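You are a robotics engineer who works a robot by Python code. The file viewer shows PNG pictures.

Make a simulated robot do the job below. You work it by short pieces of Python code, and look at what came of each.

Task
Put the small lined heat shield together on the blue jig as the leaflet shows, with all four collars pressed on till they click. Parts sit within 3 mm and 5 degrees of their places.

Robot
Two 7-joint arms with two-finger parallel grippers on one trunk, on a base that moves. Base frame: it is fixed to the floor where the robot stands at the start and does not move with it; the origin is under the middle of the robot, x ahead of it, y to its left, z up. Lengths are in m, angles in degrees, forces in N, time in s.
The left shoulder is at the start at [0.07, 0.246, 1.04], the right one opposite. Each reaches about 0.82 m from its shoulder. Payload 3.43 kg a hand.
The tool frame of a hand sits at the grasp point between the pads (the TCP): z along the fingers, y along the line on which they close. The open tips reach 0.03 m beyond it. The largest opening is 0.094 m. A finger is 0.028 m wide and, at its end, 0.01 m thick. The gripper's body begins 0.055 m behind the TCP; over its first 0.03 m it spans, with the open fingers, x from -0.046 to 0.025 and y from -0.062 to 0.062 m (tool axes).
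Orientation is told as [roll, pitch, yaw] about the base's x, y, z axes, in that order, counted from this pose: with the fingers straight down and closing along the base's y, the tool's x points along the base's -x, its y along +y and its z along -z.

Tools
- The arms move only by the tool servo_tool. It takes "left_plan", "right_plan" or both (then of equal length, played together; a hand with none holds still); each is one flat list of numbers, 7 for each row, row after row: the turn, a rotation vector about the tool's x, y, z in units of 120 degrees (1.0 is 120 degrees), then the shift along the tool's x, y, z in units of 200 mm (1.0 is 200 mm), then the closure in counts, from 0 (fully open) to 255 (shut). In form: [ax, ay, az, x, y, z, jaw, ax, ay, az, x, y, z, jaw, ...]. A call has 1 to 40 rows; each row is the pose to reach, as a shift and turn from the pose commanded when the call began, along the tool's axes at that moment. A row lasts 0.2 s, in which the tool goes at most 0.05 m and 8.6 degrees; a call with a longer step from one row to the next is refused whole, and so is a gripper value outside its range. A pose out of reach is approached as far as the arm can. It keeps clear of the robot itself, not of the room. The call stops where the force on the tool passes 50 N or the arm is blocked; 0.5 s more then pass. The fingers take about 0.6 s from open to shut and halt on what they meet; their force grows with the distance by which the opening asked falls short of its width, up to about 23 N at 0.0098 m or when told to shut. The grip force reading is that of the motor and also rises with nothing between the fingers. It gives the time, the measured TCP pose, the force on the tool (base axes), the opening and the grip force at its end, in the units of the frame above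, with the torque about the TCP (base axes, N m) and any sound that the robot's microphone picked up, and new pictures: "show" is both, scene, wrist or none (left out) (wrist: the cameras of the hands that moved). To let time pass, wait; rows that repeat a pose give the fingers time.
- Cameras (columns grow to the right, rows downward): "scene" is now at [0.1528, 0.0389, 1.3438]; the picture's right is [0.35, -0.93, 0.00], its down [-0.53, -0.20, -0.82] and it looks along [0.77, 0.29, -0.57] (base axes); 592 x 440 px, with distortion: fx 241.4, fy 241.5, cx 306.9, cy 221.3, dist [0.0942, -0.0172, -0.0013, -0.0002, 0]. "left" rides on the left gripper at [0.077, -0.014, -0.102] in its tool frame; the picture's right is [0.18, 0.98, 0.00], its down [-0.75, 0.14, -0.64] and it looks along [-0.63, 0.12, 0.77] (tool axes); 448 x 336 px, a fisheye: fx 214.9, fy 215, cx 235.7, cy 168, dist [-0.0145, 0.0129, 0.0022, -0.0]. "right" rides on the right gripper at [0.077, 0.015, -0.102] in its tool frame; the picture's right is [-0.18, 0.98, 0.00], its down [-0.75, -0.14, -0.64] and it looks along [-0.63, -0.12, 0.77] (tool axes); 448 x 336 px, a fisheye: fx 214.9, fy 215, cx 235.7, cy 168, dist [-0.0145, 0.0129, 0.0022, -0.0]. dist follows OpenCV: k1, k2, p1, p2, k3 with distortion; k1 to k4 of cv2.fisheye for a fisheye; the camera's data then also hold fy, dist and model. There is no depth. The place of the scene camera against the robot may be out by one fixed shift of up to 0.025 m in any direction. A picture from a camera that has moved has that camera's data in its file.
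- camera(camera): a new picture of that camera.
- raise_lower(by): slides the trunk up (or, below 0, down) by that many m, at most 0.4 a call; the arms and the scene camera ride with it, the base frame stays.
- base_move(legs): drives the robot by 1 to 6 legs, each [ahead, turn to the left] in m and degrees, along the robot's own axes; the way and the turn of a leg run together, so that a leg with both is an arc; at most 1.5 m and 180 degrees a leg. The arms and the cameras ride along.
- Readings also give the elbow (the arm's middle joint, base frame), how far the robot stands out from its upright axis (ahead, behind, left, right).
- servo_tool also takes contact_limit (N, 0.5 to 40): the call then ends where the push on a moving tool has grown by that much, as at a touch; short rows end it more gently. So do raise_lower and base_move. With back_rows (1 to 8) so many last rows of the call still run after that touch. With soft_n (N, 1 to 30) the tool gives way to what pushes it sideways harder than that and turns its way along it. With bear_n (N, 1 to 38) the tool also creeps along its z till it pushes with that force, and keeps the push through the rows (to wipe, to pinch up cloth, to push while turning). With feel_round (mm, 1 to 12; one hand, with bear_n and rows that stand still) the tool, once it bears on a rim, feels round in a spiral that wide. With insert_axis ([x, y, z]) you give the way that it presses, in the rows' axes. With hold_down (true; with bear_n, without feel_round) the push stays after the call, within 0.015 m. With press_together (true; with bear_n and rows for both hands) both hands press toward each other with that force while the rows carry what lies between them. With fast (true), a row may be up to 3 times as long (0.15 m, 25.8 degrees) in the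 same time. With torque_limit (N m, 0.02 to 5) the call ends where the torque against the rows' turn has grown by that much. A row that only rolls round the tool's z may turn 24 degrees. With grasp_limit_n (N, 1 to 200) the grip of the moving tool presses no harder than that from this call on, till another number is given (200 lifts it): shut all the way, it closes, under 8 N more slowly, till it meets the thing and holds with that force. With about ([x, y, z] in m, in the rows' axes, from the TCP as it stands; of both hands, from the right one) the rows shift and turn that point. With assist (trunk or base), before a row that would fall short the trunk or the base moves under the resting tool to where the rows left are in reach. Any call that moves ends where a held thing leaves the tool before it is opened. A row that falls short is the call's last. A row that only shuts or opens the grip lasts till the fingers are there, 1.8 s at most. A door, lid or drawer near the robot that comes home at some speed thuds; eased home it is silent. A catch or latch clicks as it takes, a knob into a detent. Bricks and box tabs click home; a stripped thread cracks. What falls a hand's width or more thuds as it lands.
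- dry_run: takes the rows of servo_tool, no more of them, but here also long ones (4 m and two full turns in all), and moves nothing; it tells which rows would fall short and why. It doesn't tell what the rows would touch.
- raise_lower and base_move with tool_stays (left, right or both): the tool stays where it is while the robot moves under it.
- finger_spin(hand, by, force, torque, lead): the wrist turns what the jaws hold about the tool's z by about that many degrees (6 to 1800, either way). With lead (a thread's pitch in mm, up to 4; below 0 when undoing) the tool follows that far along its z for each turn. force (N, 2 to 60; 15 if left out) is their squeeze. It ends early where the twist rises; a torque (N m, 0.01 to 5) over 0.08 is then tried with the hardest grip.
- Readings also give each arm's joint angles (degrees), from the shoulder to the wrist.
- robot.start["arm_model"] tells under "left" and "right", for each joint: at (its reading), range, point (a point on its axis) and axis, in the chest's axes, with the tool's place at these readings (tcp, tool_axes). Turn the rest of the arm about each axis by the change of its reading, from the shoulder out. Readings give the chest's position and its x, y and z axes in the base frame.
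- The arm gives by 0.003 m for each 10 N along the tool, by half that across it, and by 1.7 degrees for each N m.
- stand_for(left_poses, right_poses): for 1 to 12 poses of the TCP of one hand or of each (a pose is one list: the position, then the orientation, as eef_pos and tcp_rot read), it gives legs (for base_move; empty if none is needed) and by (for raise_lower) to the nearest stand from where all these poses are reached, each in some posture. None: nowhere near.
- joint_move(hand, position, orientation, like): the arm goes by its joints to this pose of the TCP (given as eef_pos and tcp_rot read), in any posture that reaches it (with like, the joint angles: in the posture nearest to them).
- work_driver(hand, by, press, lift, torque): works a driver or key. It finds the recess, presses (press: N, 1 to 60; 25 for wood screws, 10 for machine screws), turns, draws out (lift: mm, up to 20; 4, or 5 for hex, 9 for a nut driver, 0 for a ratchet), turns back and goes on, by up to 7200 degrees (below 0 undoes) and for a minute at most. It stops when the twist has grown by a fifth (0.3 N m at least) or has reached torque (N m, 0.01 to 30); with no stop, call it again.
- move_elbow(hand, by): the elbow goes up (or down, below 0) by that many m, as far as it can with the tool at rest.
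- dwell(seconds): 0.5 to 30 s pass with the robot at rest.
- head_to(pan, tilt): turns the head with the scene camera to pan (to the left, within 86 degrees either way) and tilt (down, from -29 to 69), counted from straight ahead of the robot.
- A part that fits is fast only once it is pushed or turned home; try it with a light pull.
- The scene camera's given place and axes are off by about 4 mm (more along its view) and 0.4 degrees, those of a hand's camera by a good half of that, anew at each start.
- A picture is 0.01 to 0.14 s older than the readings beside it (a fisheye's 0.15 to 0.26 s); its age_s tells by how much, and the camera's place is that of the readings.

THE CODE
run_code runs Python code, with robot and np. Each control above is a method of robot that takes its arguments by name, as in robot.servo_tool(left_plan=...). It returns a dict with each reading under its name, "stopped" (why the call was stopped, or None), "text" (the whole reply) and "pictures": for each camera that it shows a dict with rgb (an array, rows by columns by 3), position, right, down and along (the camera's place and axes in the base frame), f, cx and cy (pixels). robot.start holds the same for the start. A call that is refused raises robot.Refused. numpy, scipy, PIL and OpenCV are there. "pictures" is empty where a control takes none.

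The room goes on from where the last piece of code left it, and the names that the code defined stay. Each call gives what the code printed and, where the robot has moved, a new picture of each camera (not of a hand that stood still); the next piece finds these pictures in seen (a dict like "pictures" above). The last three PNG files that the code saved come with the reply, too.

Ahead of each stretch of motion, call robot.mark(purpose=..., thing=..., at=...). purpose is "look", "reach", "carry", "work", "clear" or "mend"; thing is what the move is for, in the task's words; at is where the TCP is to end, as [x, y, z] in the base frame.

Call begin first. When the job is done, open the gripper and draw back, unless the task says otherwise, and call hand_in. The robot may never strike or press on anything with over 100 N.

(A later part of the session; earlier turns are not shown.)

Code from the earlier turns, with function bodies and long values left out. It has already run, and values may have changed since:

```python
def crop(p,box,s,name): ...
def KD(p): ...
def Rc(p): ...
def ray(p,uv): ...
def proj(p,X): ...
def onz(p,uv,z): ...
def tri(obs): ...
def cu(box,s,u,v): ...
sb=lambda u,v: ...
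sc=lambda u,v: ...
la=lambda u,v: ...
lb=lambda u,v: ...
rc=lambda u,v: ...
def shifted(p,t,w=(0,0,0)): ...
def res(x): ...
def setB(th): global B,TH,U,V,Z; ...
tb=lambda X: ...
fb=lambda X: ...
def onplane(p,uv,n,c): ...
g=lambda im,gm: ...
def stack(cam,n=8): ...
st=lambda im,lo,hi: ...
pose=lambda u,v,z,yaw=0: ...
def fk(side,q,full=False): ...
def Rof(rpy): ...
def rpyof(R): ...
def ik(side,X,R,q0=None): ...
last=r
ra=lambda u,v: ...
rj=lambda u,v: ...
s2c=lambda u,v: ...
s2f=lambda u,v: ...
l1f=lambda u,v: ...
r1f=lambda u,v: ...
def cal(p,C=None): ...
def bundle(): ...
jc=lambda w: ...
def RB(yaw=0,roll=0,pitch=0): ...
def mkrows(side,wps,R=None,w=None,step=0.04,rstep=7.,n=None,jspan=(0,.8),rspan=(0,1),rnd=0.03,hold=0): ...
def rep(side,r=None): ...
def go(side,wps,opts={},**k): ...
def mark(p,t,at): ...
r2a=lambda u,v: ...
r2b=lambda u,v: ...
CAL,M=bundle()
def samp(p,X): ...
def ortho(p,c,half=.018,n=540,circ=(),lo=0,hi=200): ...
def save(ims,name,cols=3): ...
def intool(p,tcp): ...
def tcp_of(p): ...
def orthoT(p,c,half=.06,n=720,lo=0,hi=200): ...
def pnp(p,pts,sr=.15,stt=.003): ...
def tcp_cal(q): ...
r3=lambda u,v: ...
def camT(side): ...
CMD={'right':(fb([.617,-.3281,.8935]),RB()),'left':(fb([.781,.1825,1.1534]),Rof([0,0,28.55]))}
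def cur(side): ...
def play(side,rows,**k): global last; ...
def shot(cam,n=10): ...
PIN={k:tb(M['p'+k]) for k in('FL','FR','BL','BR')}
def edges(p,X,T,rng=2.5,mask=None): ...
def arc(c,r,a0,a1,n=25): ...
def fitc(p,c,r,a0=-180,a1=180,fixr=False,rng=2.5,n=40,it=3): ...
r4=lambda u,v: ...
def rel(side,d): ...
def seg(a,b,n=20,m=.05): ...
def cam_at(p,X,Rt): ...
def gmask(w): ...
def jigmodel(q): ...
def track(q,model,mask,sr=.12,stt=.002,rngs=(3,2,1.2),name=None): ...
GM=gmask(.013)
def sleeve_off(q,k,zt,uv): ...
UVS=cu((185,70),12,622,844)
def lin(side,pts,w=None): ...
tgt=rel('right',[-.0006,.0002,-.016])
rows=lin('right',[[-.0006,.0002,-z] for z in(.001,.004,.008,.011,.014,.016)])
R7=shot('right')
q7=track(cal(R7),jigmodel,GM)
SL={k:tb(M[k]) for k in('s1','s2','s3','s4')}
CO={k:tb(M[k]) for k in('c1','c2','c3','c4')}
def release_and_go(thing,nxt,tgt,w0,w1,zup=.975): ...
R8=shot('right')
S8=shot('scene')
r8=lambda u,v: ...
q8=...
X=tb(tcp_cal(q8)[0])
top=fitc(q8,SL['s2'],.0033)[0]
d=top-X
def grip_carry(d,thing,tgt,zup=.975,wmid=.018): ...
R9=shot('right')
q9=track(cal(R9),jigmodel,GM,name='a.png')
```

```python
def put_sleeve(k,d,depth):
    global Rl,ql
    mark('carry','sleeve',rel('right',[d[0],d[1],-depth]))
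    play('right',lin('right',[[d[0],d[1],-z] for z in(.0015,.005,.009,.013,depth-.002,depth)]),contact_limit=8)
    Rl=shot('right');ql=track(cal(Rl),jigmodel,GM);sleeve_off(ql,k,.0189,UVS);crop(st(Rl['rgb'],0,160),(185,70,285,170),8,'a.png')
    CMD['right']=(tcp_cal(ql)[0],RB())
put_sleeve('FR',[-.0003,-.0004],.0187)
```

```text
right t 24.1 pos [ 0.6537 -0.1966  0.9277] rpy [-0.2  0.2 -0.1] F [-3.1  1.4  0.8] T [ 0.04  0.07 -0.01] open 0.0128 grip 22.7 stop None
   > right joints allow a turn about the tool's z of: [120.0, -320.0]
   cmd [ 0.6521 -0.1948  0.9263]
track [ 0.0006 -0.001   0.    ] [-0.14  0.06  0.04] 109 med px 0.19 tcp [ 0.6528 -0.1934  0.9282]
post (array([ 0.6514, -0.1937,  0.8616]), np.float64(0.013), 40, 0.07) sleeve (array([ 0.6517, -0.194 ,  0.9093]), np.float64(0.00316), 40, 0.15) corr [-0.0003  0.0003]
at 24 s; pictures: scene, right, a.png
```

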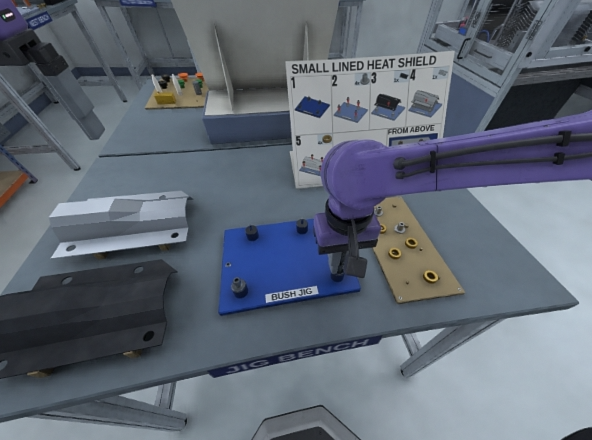

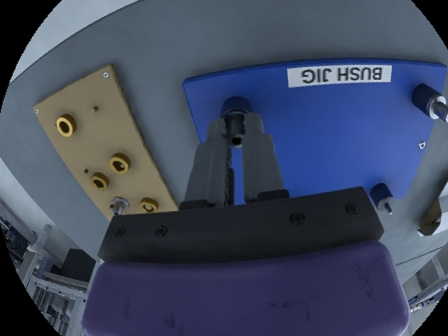

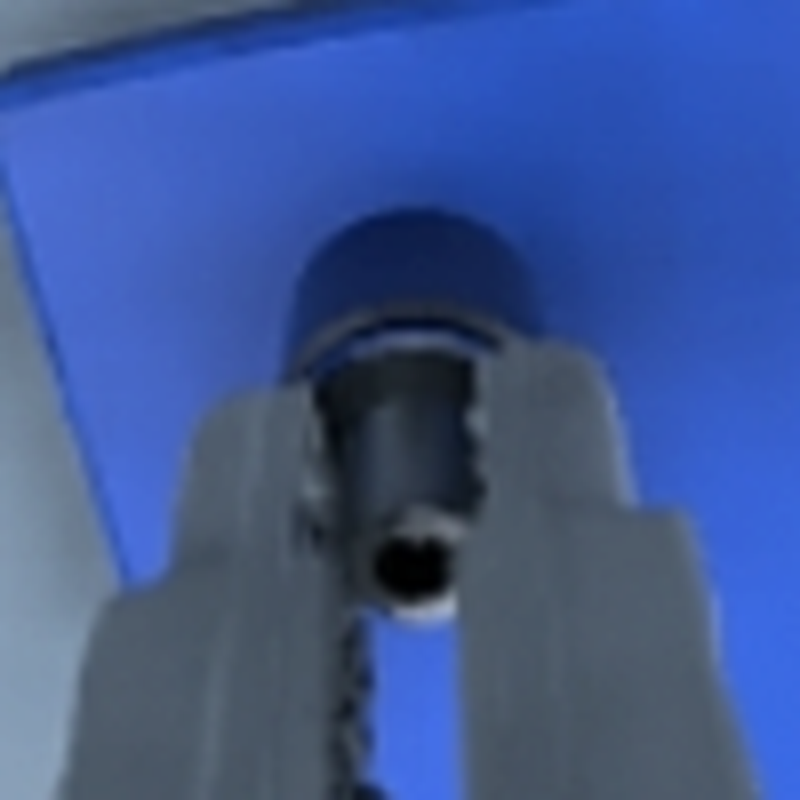

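```python
CMD['right']=(fb([.6523,-.1938,.9275]),RB())
release_and_go('sleeve','sleeve',[SL['s3'][0]+.0005,SL['s3'][1]+.001,.8942],.028,.028)
R10=shot('right');S10=shot('scene');print(tb(R10['tcp'][0]))
LEFT=['c1','c2','c3','c4']
def cardmodel(q):
    cs=[];cp=tb(q['position'])
    for k in LEFT:
        c=CO[k];a=np.degrees(np.arctan2(cp[1]-c[1],-(cp[0]-c[0])));cs.append(arc([c[0],c[1],.862],.0123,a+110,a+250,20))
    a,b,c=tb(M['cardFL']),tb(M['cardFR']),tb(M['cardBL']);d=b+c-a
    cs+=[seg(a,b),seg(a,c,30),seg(b,d,30),jigmodel(q)]
    return np.vstack([c[0] for c in cs]),np.vstack([c[1] for c in cs])
q10=track(cal(R10),cardmodel,gmask(.028),name='a.png');X=tb(tcp_cal(q10)[0]);top=fitc(q10,SL['s3'],.0033);print(X,top)
crop(S10,(210,205,370,320),6,'b.png')
```

```text
right t 24.7 pos [ 0.6533 -0.1965  0.9261] rpy [-0.2 -0.2  0. ] F [-0.   0.1  0.3] T [0.   0.01 0.02] open 0.0276 grip 0.1 stop None
   > left_mean force: [-0.06, -0.16, -0.07]
   > right_mean force: [-0.86, 0.16, 0.25]
   > right joints allow a turn about the tool's z of: [120.0, -320.0]
   cmd [ 0.6523 -0.1938  0.9275]
right t 27.3 pos [ 0.7523 -0.3759  0.8955] rpy [-0.2 -0.2  0. ] F [ 0.9 -0.2  1.1] T [-0.03 -0.06  0.05] open 0.0276 grip 0.1 stop None
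   > right joints allow a turn about the tool's z of: [180.0, -250.0]
   cmd [ 0.7506 -0.3723  0.8942]
[ 0.7519 -0.3748  0.8958]
track [ 0.0001  0.001  -0.0009] [-0.25  0.3  -0.18] 83 med px 0.26 tcp [ 0.7514 -0.3744  0.8946]
[ 0.7514 -0.3744  0.8946] (array([ 0.7494, -0.3733,  0.8752]), np.float64(0.00326), 40, 0.04)
at 27 s; pictures: scene, right, a.png, b.png
```

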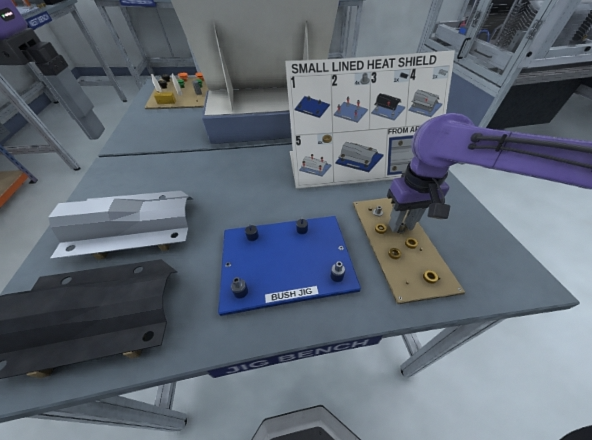

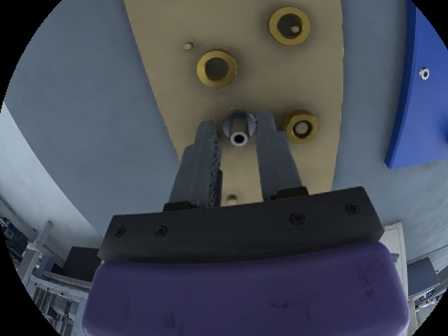

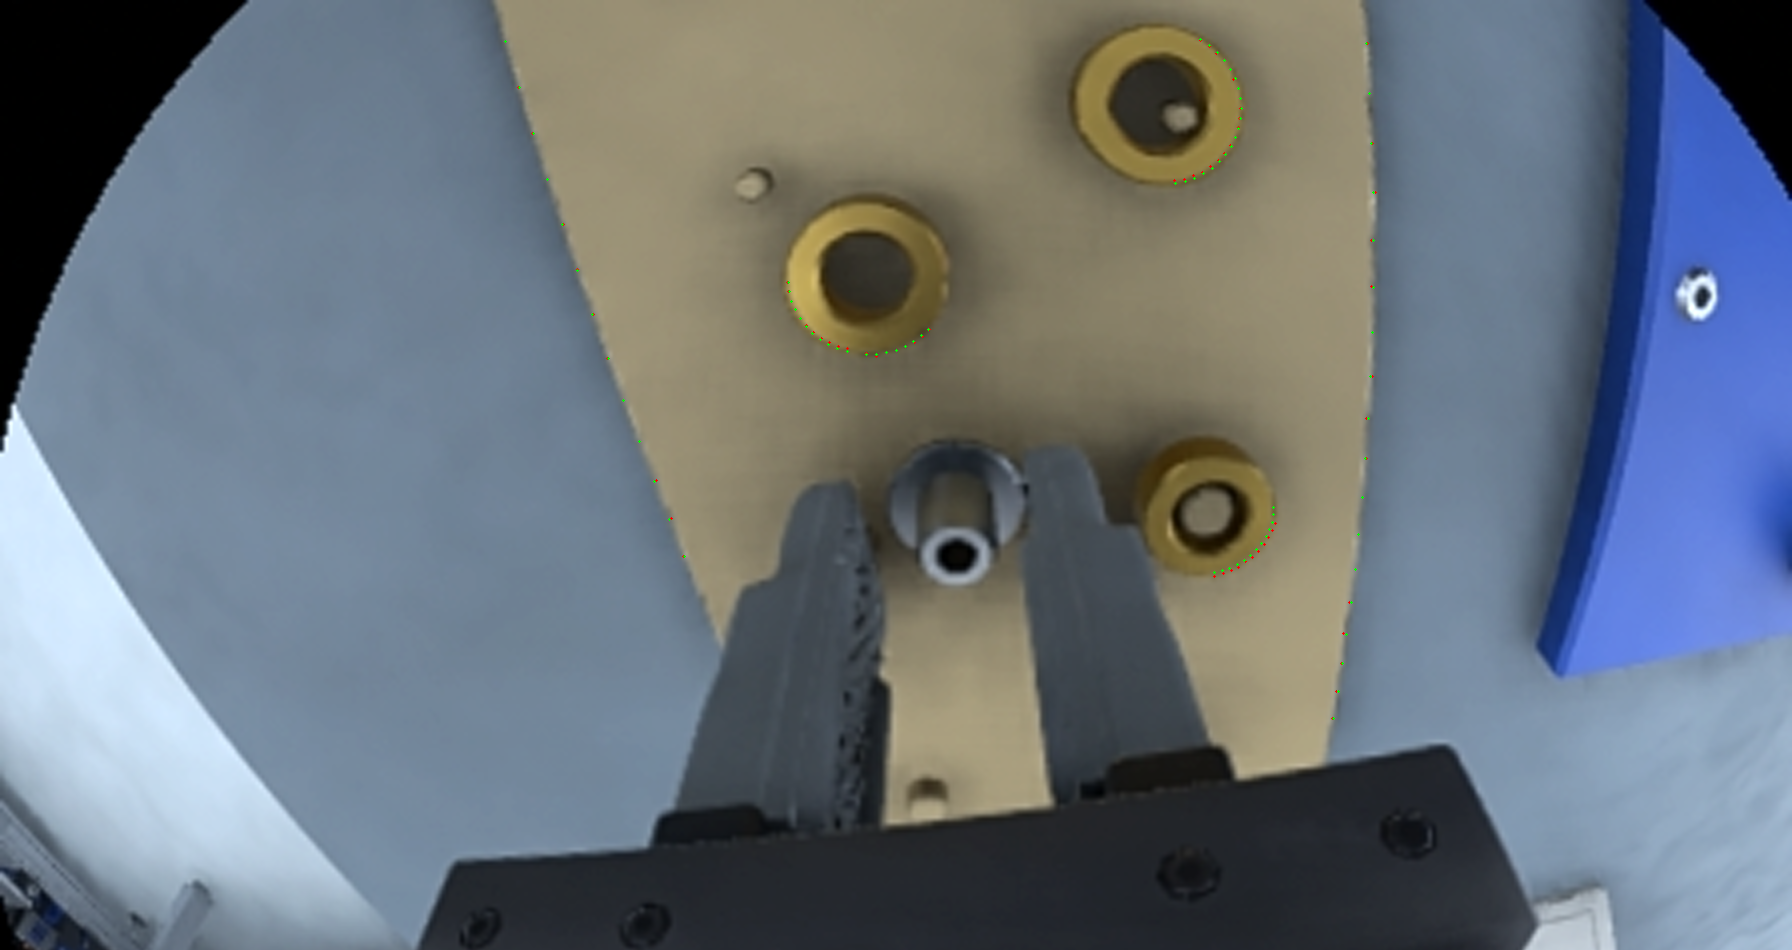

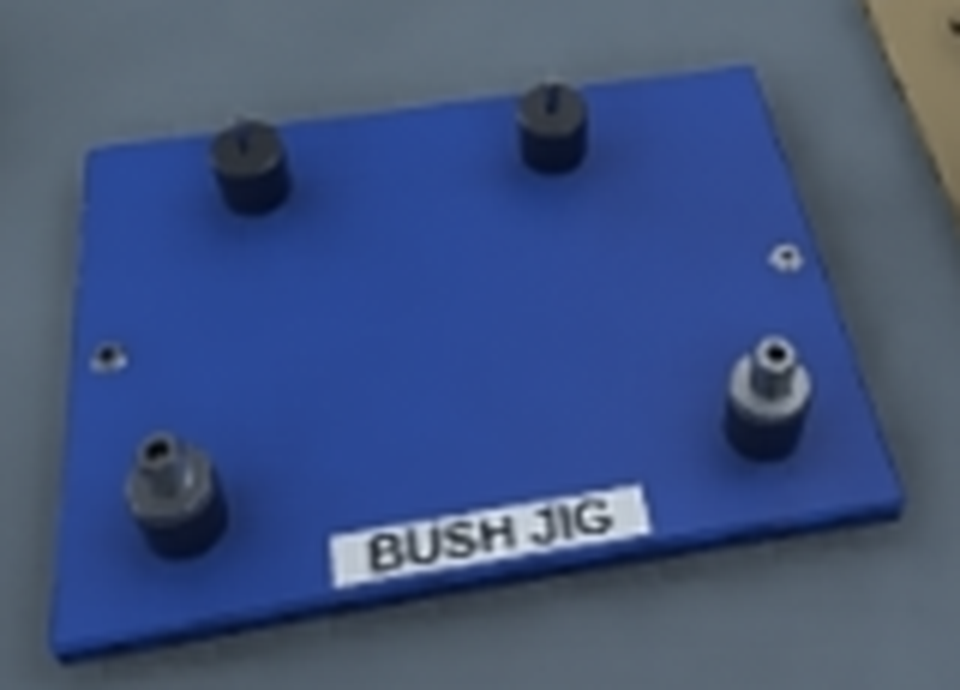

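```python
d=top[0]-X;d[2]=.8942-X[2];d[0]+=.0012;d[1]+=.0004;print(d);CMD['right']=(fb(X),RB())
grip_carry(d,'sleeve',[PIN['BL'][0]+.0003,PIN['BL'][1]-.0012,.946])
R11=shot('right')
_jm=jigmodel
def jigmodel(q):
    a,b,c,d=[tb(M[k]) for k in('FLc','BLc','BRc','FRc')];cp=tb(q['position']);cs=[_jm(q)]
    if cp[0]<b[0]: cs.append(seg(b,c,30))
    if cp[1]<a[1]: cs.append(seg(a,b,25))
    if cp[1]>c[1]: cs.append(seg(c,d,25))
    if cp[0]>a[0]+.02: cs.append(seg(a,a+(d-a)*.28,8));cs.append(seg(d,d+(a-d)*.28,8))
    return np.vstack([c[0] for c in cs]),np.vstack([c[1] for c in cs])
q11=track(cal(R11),jigmodel,GM,name='a.png');sleeve_off(q11,'BL',.0189,UVS);crop(st(R11['rgb'],0,160),(185,70,285,170),8,'b.png')
```

```text
[-0.0009  0.0015 -0.0004]
right t 28.0 pos [ 0.7506 -0.3748  0.8955] rpy [-0.3 -0.3  0.2] F [ 1.6 -1.1  3.8] T [-0.06  0.02  0.01] open 0.0129 grip 22.6 stop None
   > right joints allow a turn about the tool's z of: [180.0, -250.0]
   cmd [ 0.7506 -0.3729  0.8942]
right t 31.5 pos [ 0.7842 -0.0303  0.9445] rpy [ 0.  -0.1 -0. ] F [ 0.3  0.4 -0.3] T [ 0.01 -0.    0.  ] open 0.0129 grip 23.3 stop None
   > right joints allow a turn about the tool's z of: [110.0, -310.0]
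   cmd [ 0.7836 -0.0301  0.946 ]
track [0.001  0.0004 0.0004] [-0.39  0.24 -0.17] 123 med px 0.22 tcp [ 0.7847 -0.0275  0.9454]
post (array([ 0.7831, -0.0289,  0.8616]), np.float64(0.013), 40, 0.08) sleeve (array([ 0.7836, -0.0281,  0.9265]), np.float64(0.00326), 40, 0.11) corr [-0.0005 -0.0008]
at 31 s; pictures: scene, right, a.png, b.png
```

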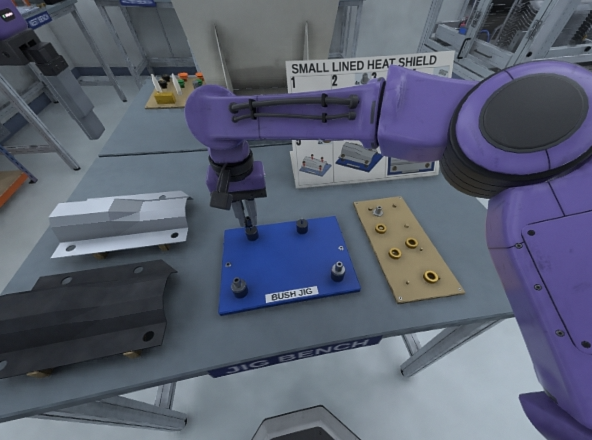

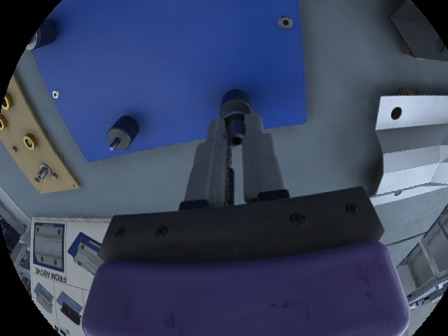

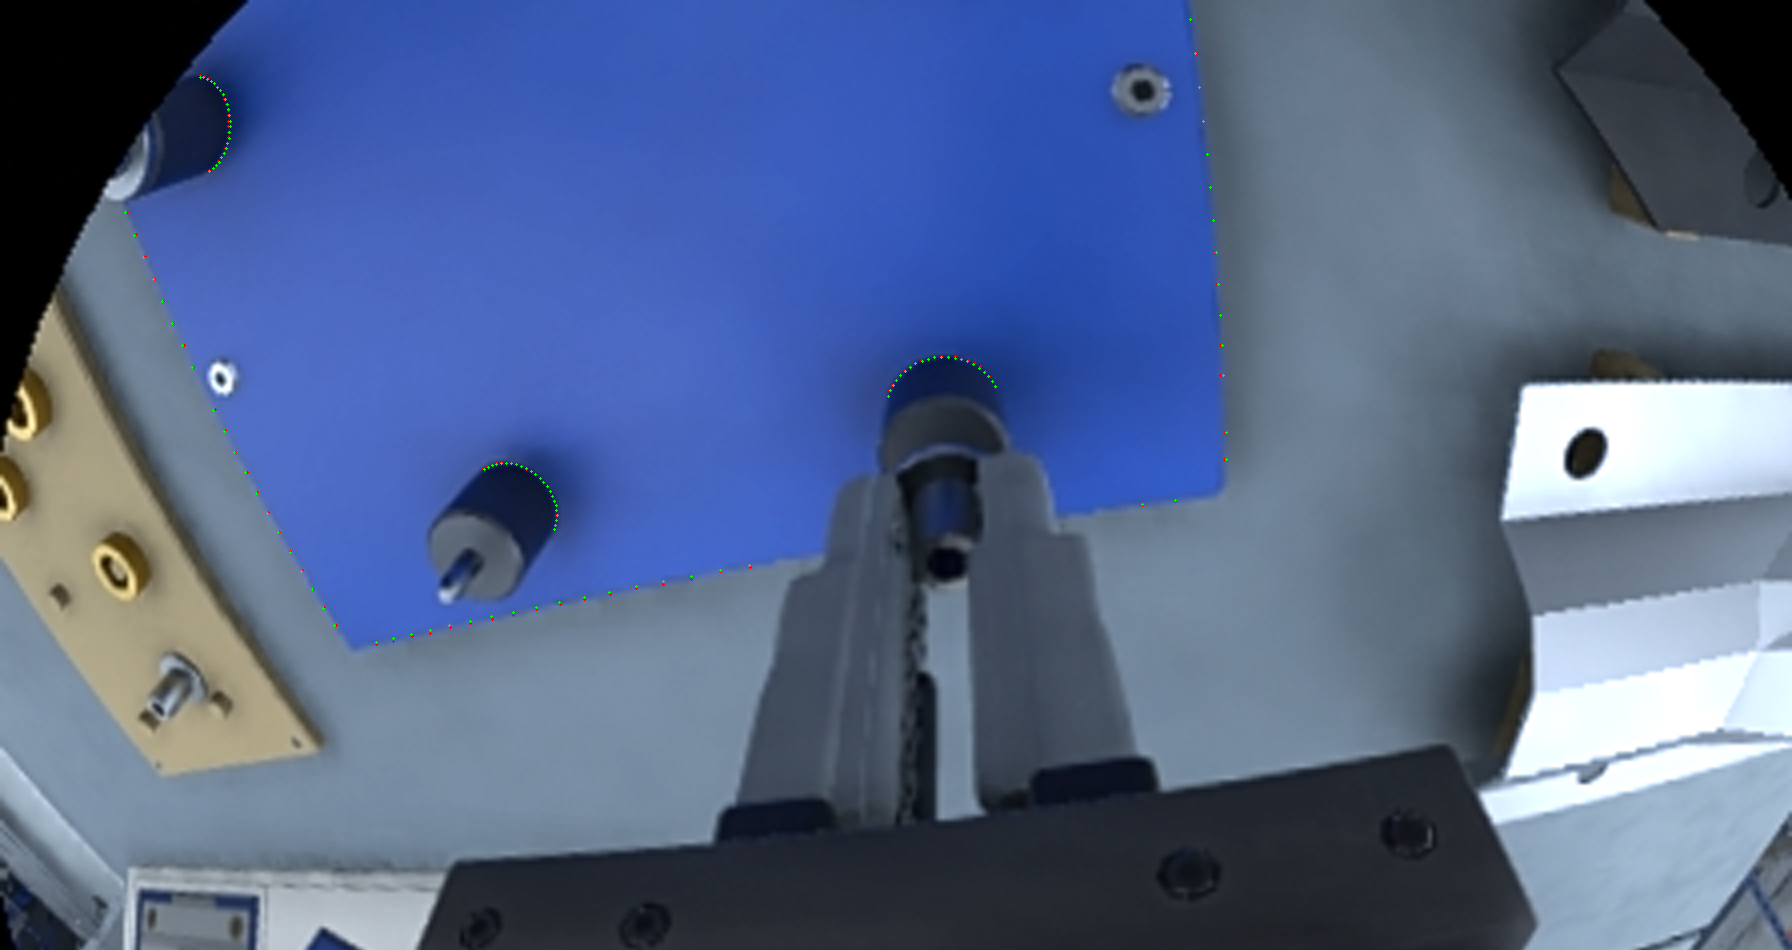

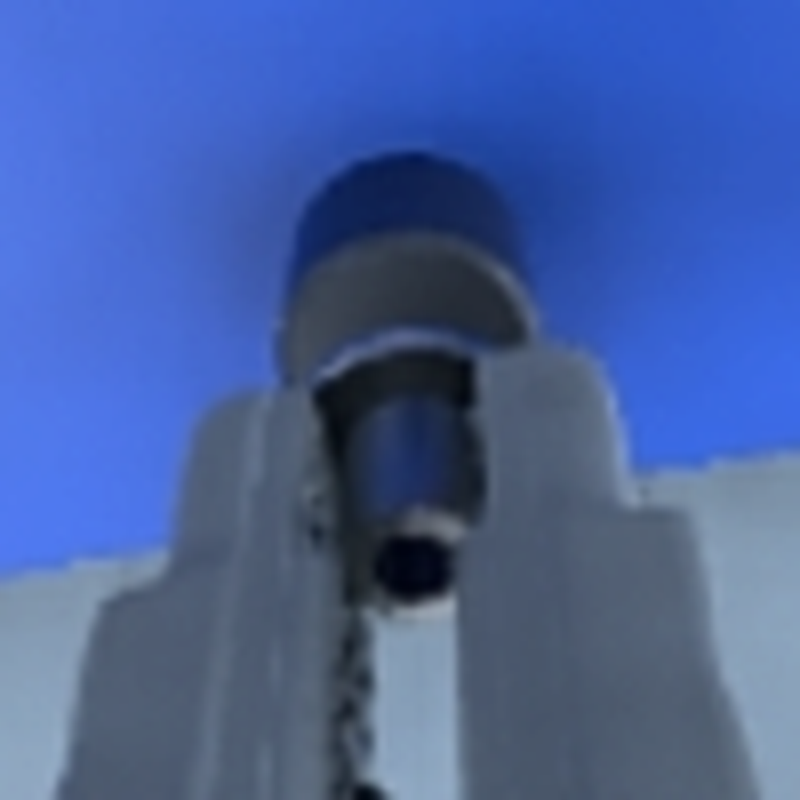

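```python
put_sleeve('BL',[-.0009,-.0003],.0195);R12=Rl
```

```text
right t 33.0 pos [ 0.7837 -0.0302  0.9273] rpy [ 0.1 -0.3  0. ] F [2.5 1.4 2.8] T [ 0.01 -0.09  0.  ] open 0.0129 grip 22.6 stop None
   > right joints allow a turn about the tool's z of: [110.0, -300.0]
   cmd [ 0.7827 -0.0304  0.9265]
track [0.     0.0005 0.001 ] [-0.17  0.12 -0.14] 105 med px 0.22 tcp [ 0.7836 -0.0286  0.9286]
post (array([ 0.7832, -0.0289,  0.8616]), np.float64(0.013), 39, 0.09) sleeve (array([ 0.7826, -0.0291,  0.9097]), np.float64(0.00324), 40, 0.11) corr [0.0005 0.0002]
at 33 s; pictures: scene, right, a.png
```

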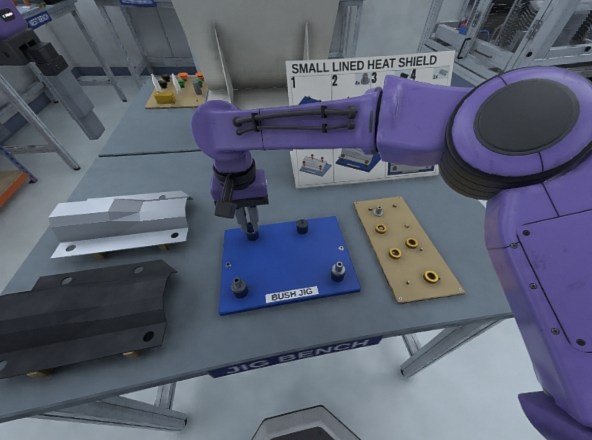

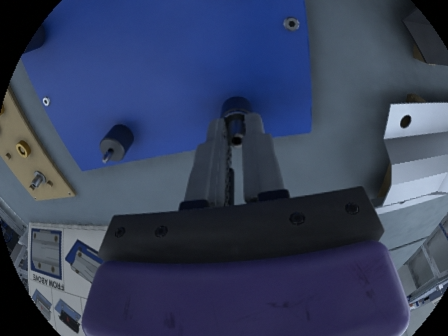

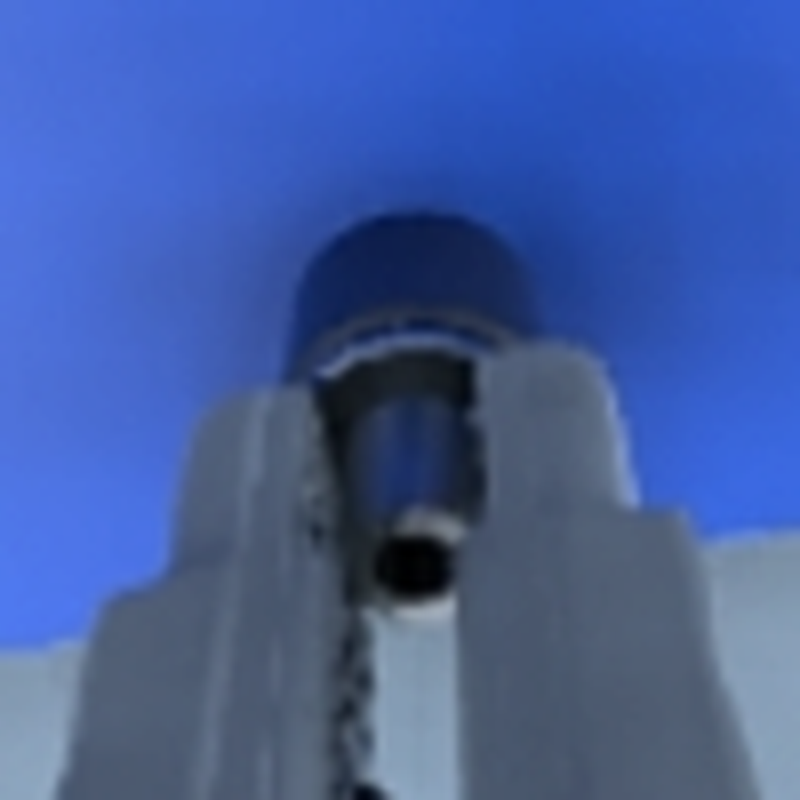

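```python
CMD['right']=(fb([.7832,-.0292,.9275]),RB())
release_and_go('sleeve','sleeve',[SL['s4'][0]+.0005,SL['s4'][1]+.0015,.8942],.028,.028)
R13=shot('right');S13=shot('scene');print(tb(R13['tcp'][0]))
q13=track(cal(R13),cardmodel,gmask(.028),sr=.05,name='a.png');X=tb(tcp_cal(q13)[0]);top=fitc(q13,SL['s4'],.0033);print(X,top)
crop(S13,(210,205,370,320),6,'b.png');uv=proj(q13,M['c4']).astype(int);crop(R13,(uv[0]-35,uv[1]-35,uv[0]+35,uv[1]+35),10,'c.png')
```

```text
right t 33.9 pos [ 0.7831 -0.0329  0.9266] rpy [-0.1 -0.3  0. ] F [-0.3  0.4 -0.1] T [-0.03 -0.01  0.01] open 0.0278 grip 0.1 stop None
   > left_mean force: [-0.03, 0.21, 0.12]
   > right_mean force: [-0.02, 0.28, 0.4]
   > right joints allow a turn about the tool's z of: [110.0, -300.0]
   cmd [ 0.7832 -0.0292  0.9275]
right t 37.3 pos [ 0.812  -0.3452  0.8947] rpy [ 0.1 -0.4 -0. ] F [ 0.3 -2.3  7.5] T [ 0.07 -0.12  0.  ] open 0.0273 grip 0.0 stop None
   > right joints allow a turn about the tool's z of: [170.0, -250.0]
   cmd [ 0.8109 -0.3417  0.8942]
[ 0.8111 -0.3427  0.8948]
track [-0.0017 -0.0003 -0.0005] [-0.    0.02  0.06] 70 med px 0.33 tcp [ 0.8093 -0.343   0.8942]
[ 0.8093 -0.343   0.8942] (array([ 0.8101, -0.3432,  0.8752]), np.float64(0.0032), 40, 0.05)
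at 37 s; pictures: scene, right, a.png, b.png, c.png
```

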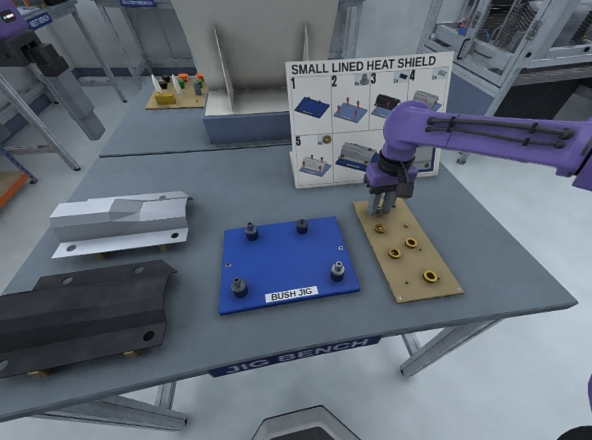

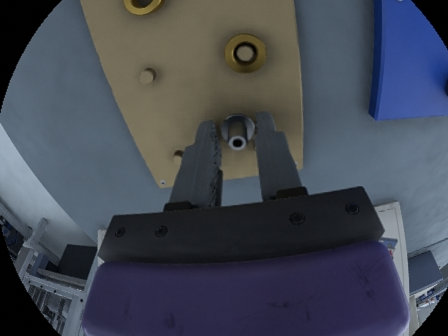

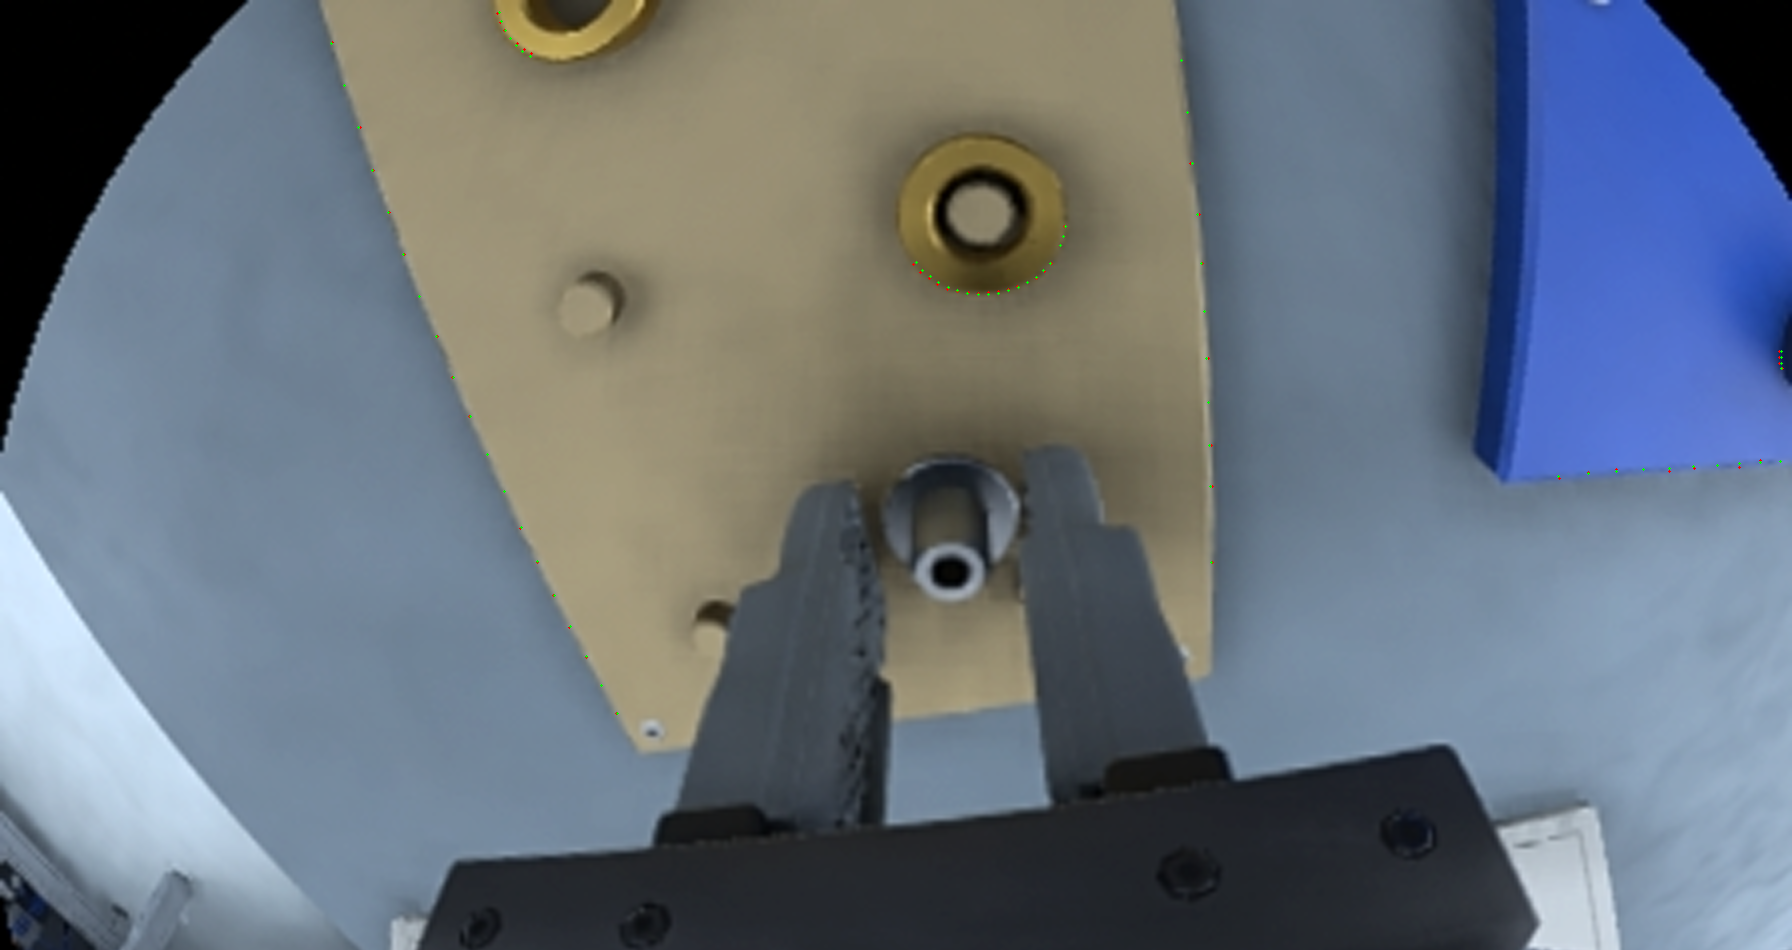

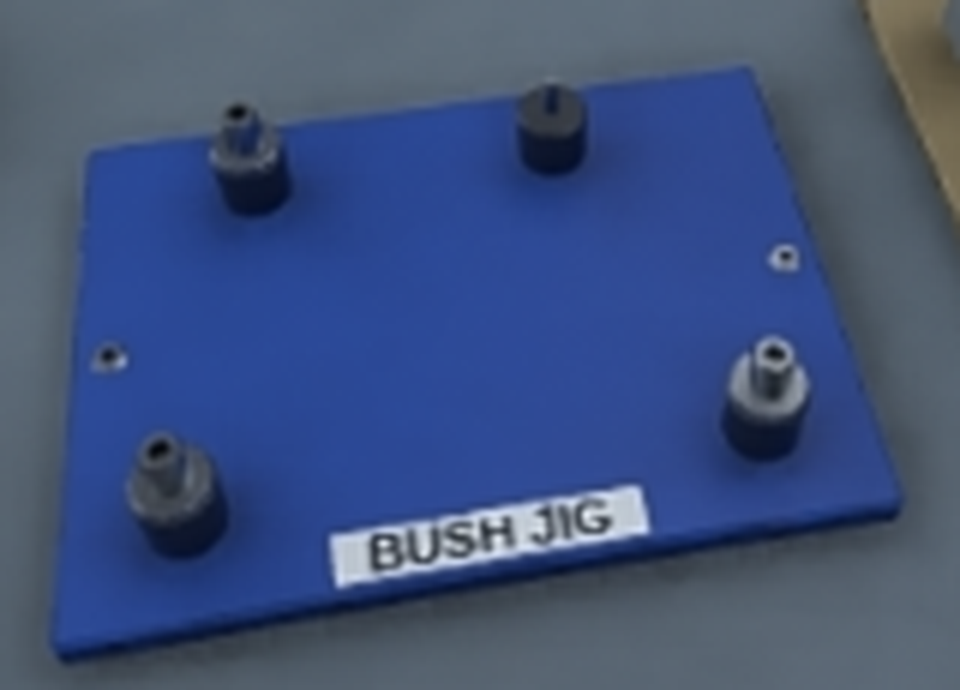

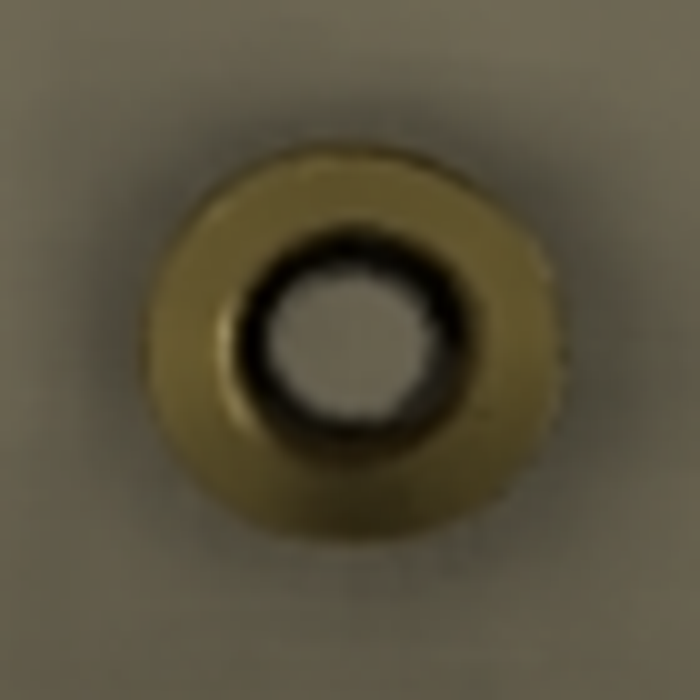

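```python
CMD['right']=(fb(X-[0,0,.0015]),RB());d=np.array([.0012,0,.0035])
mark('reach','sleeve',rel('right',d))
play('right',np.vstack([lin('right',[d],w=.0275),lin('right',[d],w=0)]))
R14=shot('right');q14=track(cal(R14),cardmodel,GM,sr=.05);zt4=tb(tcp_cal(q14)[0])[2]-.8752;print(zt4,fitc(q14,SL['s4'],.0033))
CMD['right']=(tcp_cal(q14)[0],RB());p=tb(CMD['right'][0])
assert .011<last['right_opening']<.015
tgt=[PIN['BR'][0]+.0005,PIN['BR'][1]-.0012,.9265+zt4];mark('carry','sleeve',tgt);go('right',[[p[0],p[1],.975],[tgt[0],tgt[1],.975],tgt],rnd=.04)
R15=shot('right');q15=track(cal(R15),jigmodel,GM,sr=.04,name='a.png');sleeve_off(q15,'BR',zt4,UVS);crop(st(R15['rgb'],0,160),(185,70,285,170),8,'b.png')
```

```text
right t 38.0 pos [ 0.8118 -0.344   0.896 ] rpy [-0.1 -0.1  0.1] F [-0.7  0.5 -0.7] T [ 0.02 -0.02 -0.03] open 0.0126 grip 23.1 stop None
   > right joints allow a turn about the tool's z of: [170.0, -250.0]
   cmd [ 0.8105 -0.343   0.8962]
track [-0.0018 -0.0003 -0.0031] [ 0.07 -0.01 -0.05] 67 med px 0.21 tcp [ 0.81   -0.3425  0.8941]
0.01893823844054221 (array([ 0.8107, -0.343 ,  0.8752]), np.float64(0.00307), 40, 0.08)
right t 40.5 pos [ 0.7834 -0.1467  0.9472] rpy [-0.3  0.  -0.1] F [0.2 0.4 0.1] T [-0.    0.01 -0.02] open 0.0126 grip 23.0 stop None
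   > right joints allow a turn about the tool's z of: [130.0, -300.0]
   cmd [ 0.7838 -0.1449  0.9454]
track [-0.0006 -0.001  -0.0006] [0.02 0.04 0.11] 94 med px 0.35 tcp [ 0.7838 -0.1453  0.9481]
post (array([ 0.783 , -0.1438,  0.8616]), np.float64(0.013), 40, 0.09) sleeve (array([ 0.7822, -0.1453,  0.9292]), np.float64(0.00309), 22, 0.29) corr [0.0008 0.0015]
at 40 s; pictures: scene, right, a.png, b.png
```

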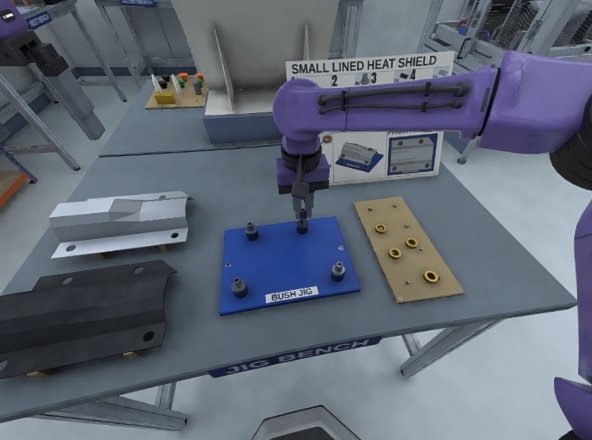

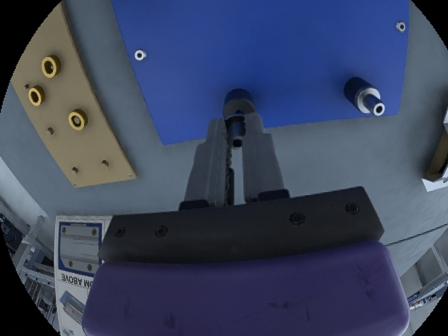

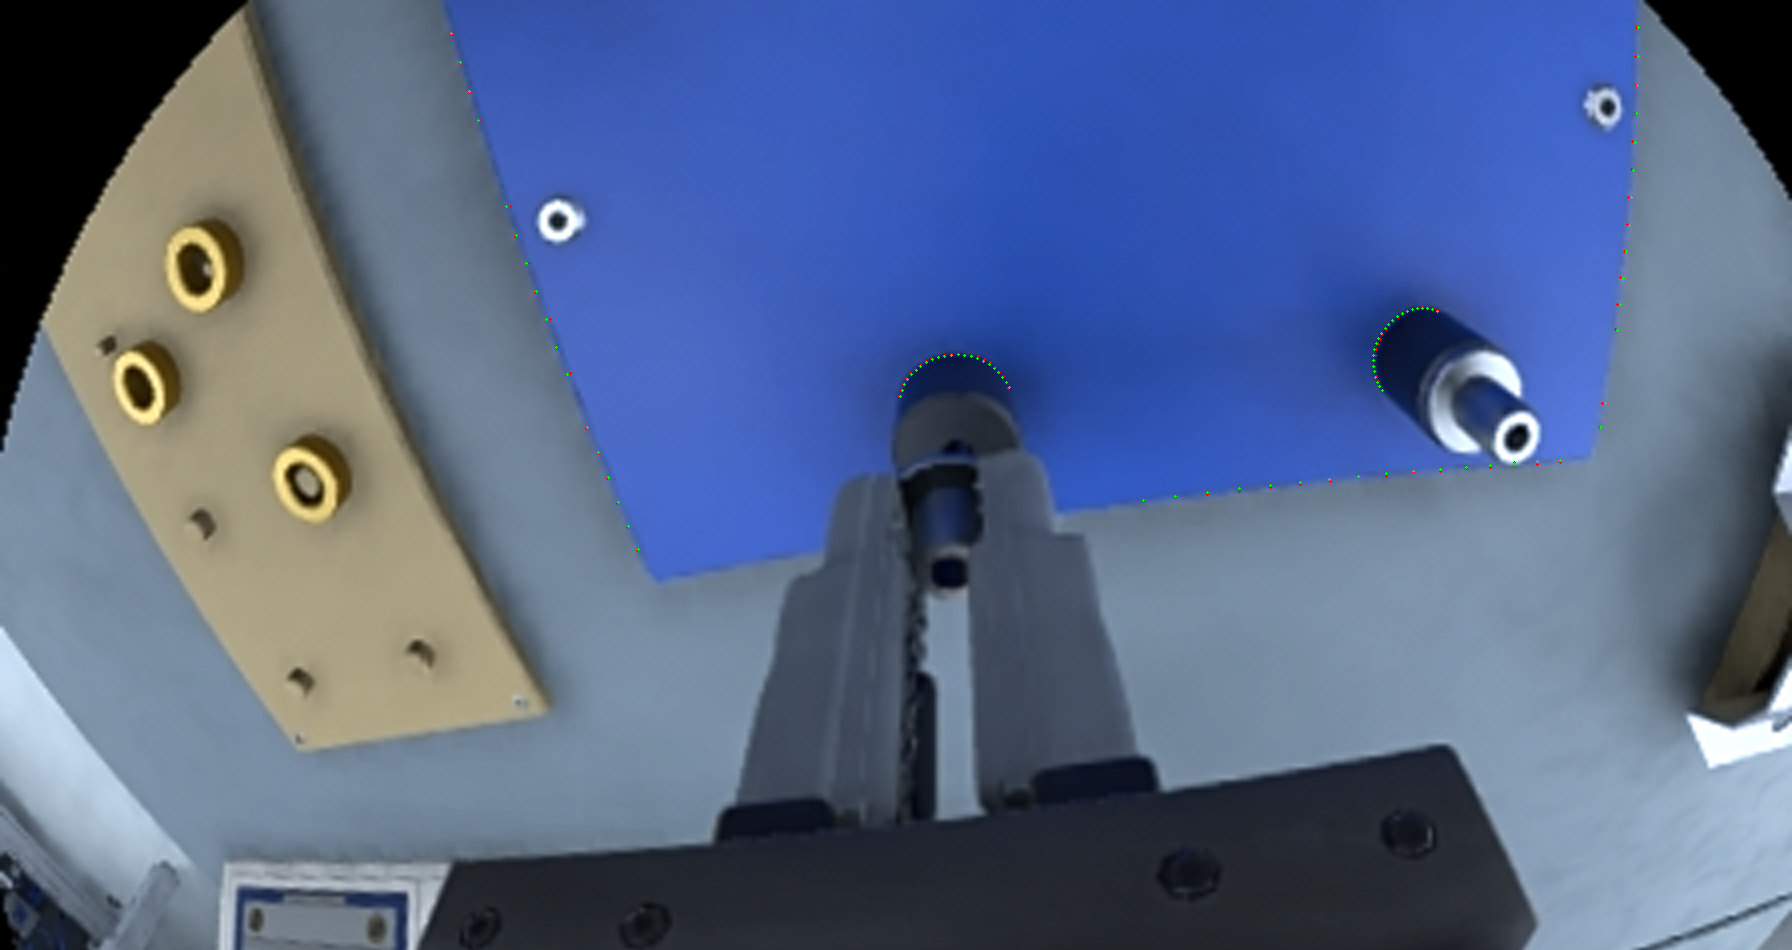

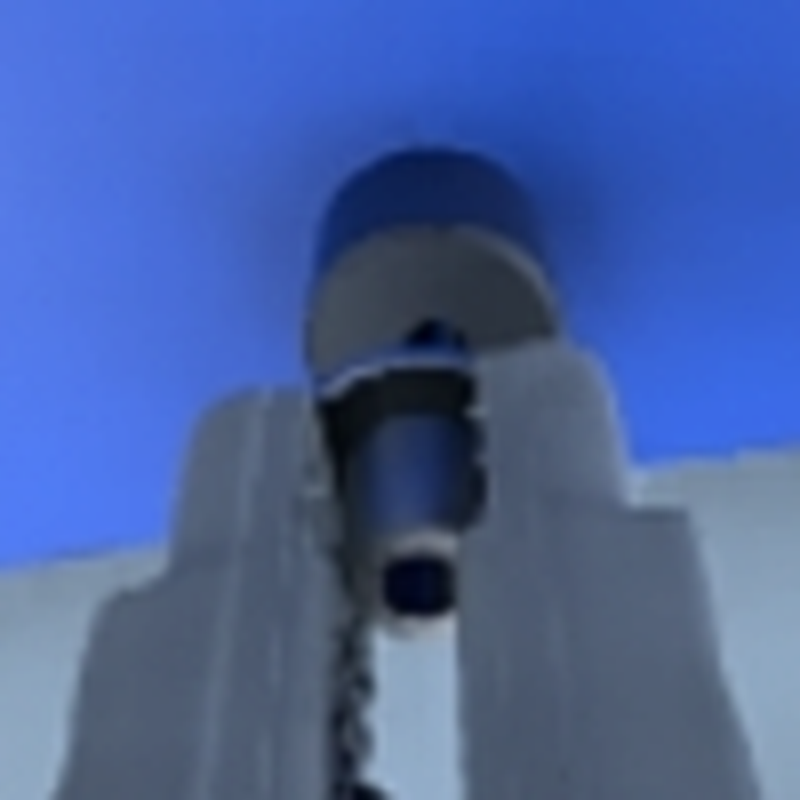

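```python
UVS=cu((185,70),8,420,586)
d,t=sleeve_off(q15,'BR',.0197,UVS)
assert np.abs(d).max()<.003
d=d+[-.0001,.0002];depth=.0205
mark('carry','sleeve',rel('right',[d[0],d[1],-depth]))
play('right',lin('right',[[d[0],d[1],-z] for z in(.002,.005,.009,.013,depth-.003,depth)]),contact_limit=8)
R16=shot('right');ql=track(cal(R16),jigmodel,GM,sr=.05);sleeve_off(ql,'BR',.0197,UVS);crop(st(R16['rgb'],0,160),(185,70,285,170),8,'a.png')
```

```text
post (array([ 0.783 , -0.1438,  0.8616]), np.float64(0.013), 40, 0.09) sleeve (array([ 0.785 , -0.1458,  0.9284]), np.float64(0.00313), 40, 0.09) corr [-0.002  0.002]
right t 42.1 pos [ 0.7839 -0.1446  0.9268] rpy [-0.1  0.   0.1] F [-2.7 -3.8  1.3] T [-0.07  0.07 -0.01] open 0.0126 grip 22.8 stop None
   > right joints allow a turn about the tool's z of: [130.0, -300.0]
   cmd [ 0.7817 -0.1427  0.9249]
track [-0.0009 -0.0002  0.0015] [0.11 0.17 0.02] 82 med px 0.28 tcp [ 0.7825 -0.1434  0.9286]
post (array([ 0.7829, -0.1438,  0.8616]), np.float64(0.013), 39, 0.07) sleeve (array([ 0.7836, -0.1439,  0.9089]), np.float64(0.00311), 40, 0.1) corr [-0.0007  0.0001]
at 42 s; pictures: scene, right, a.png
```

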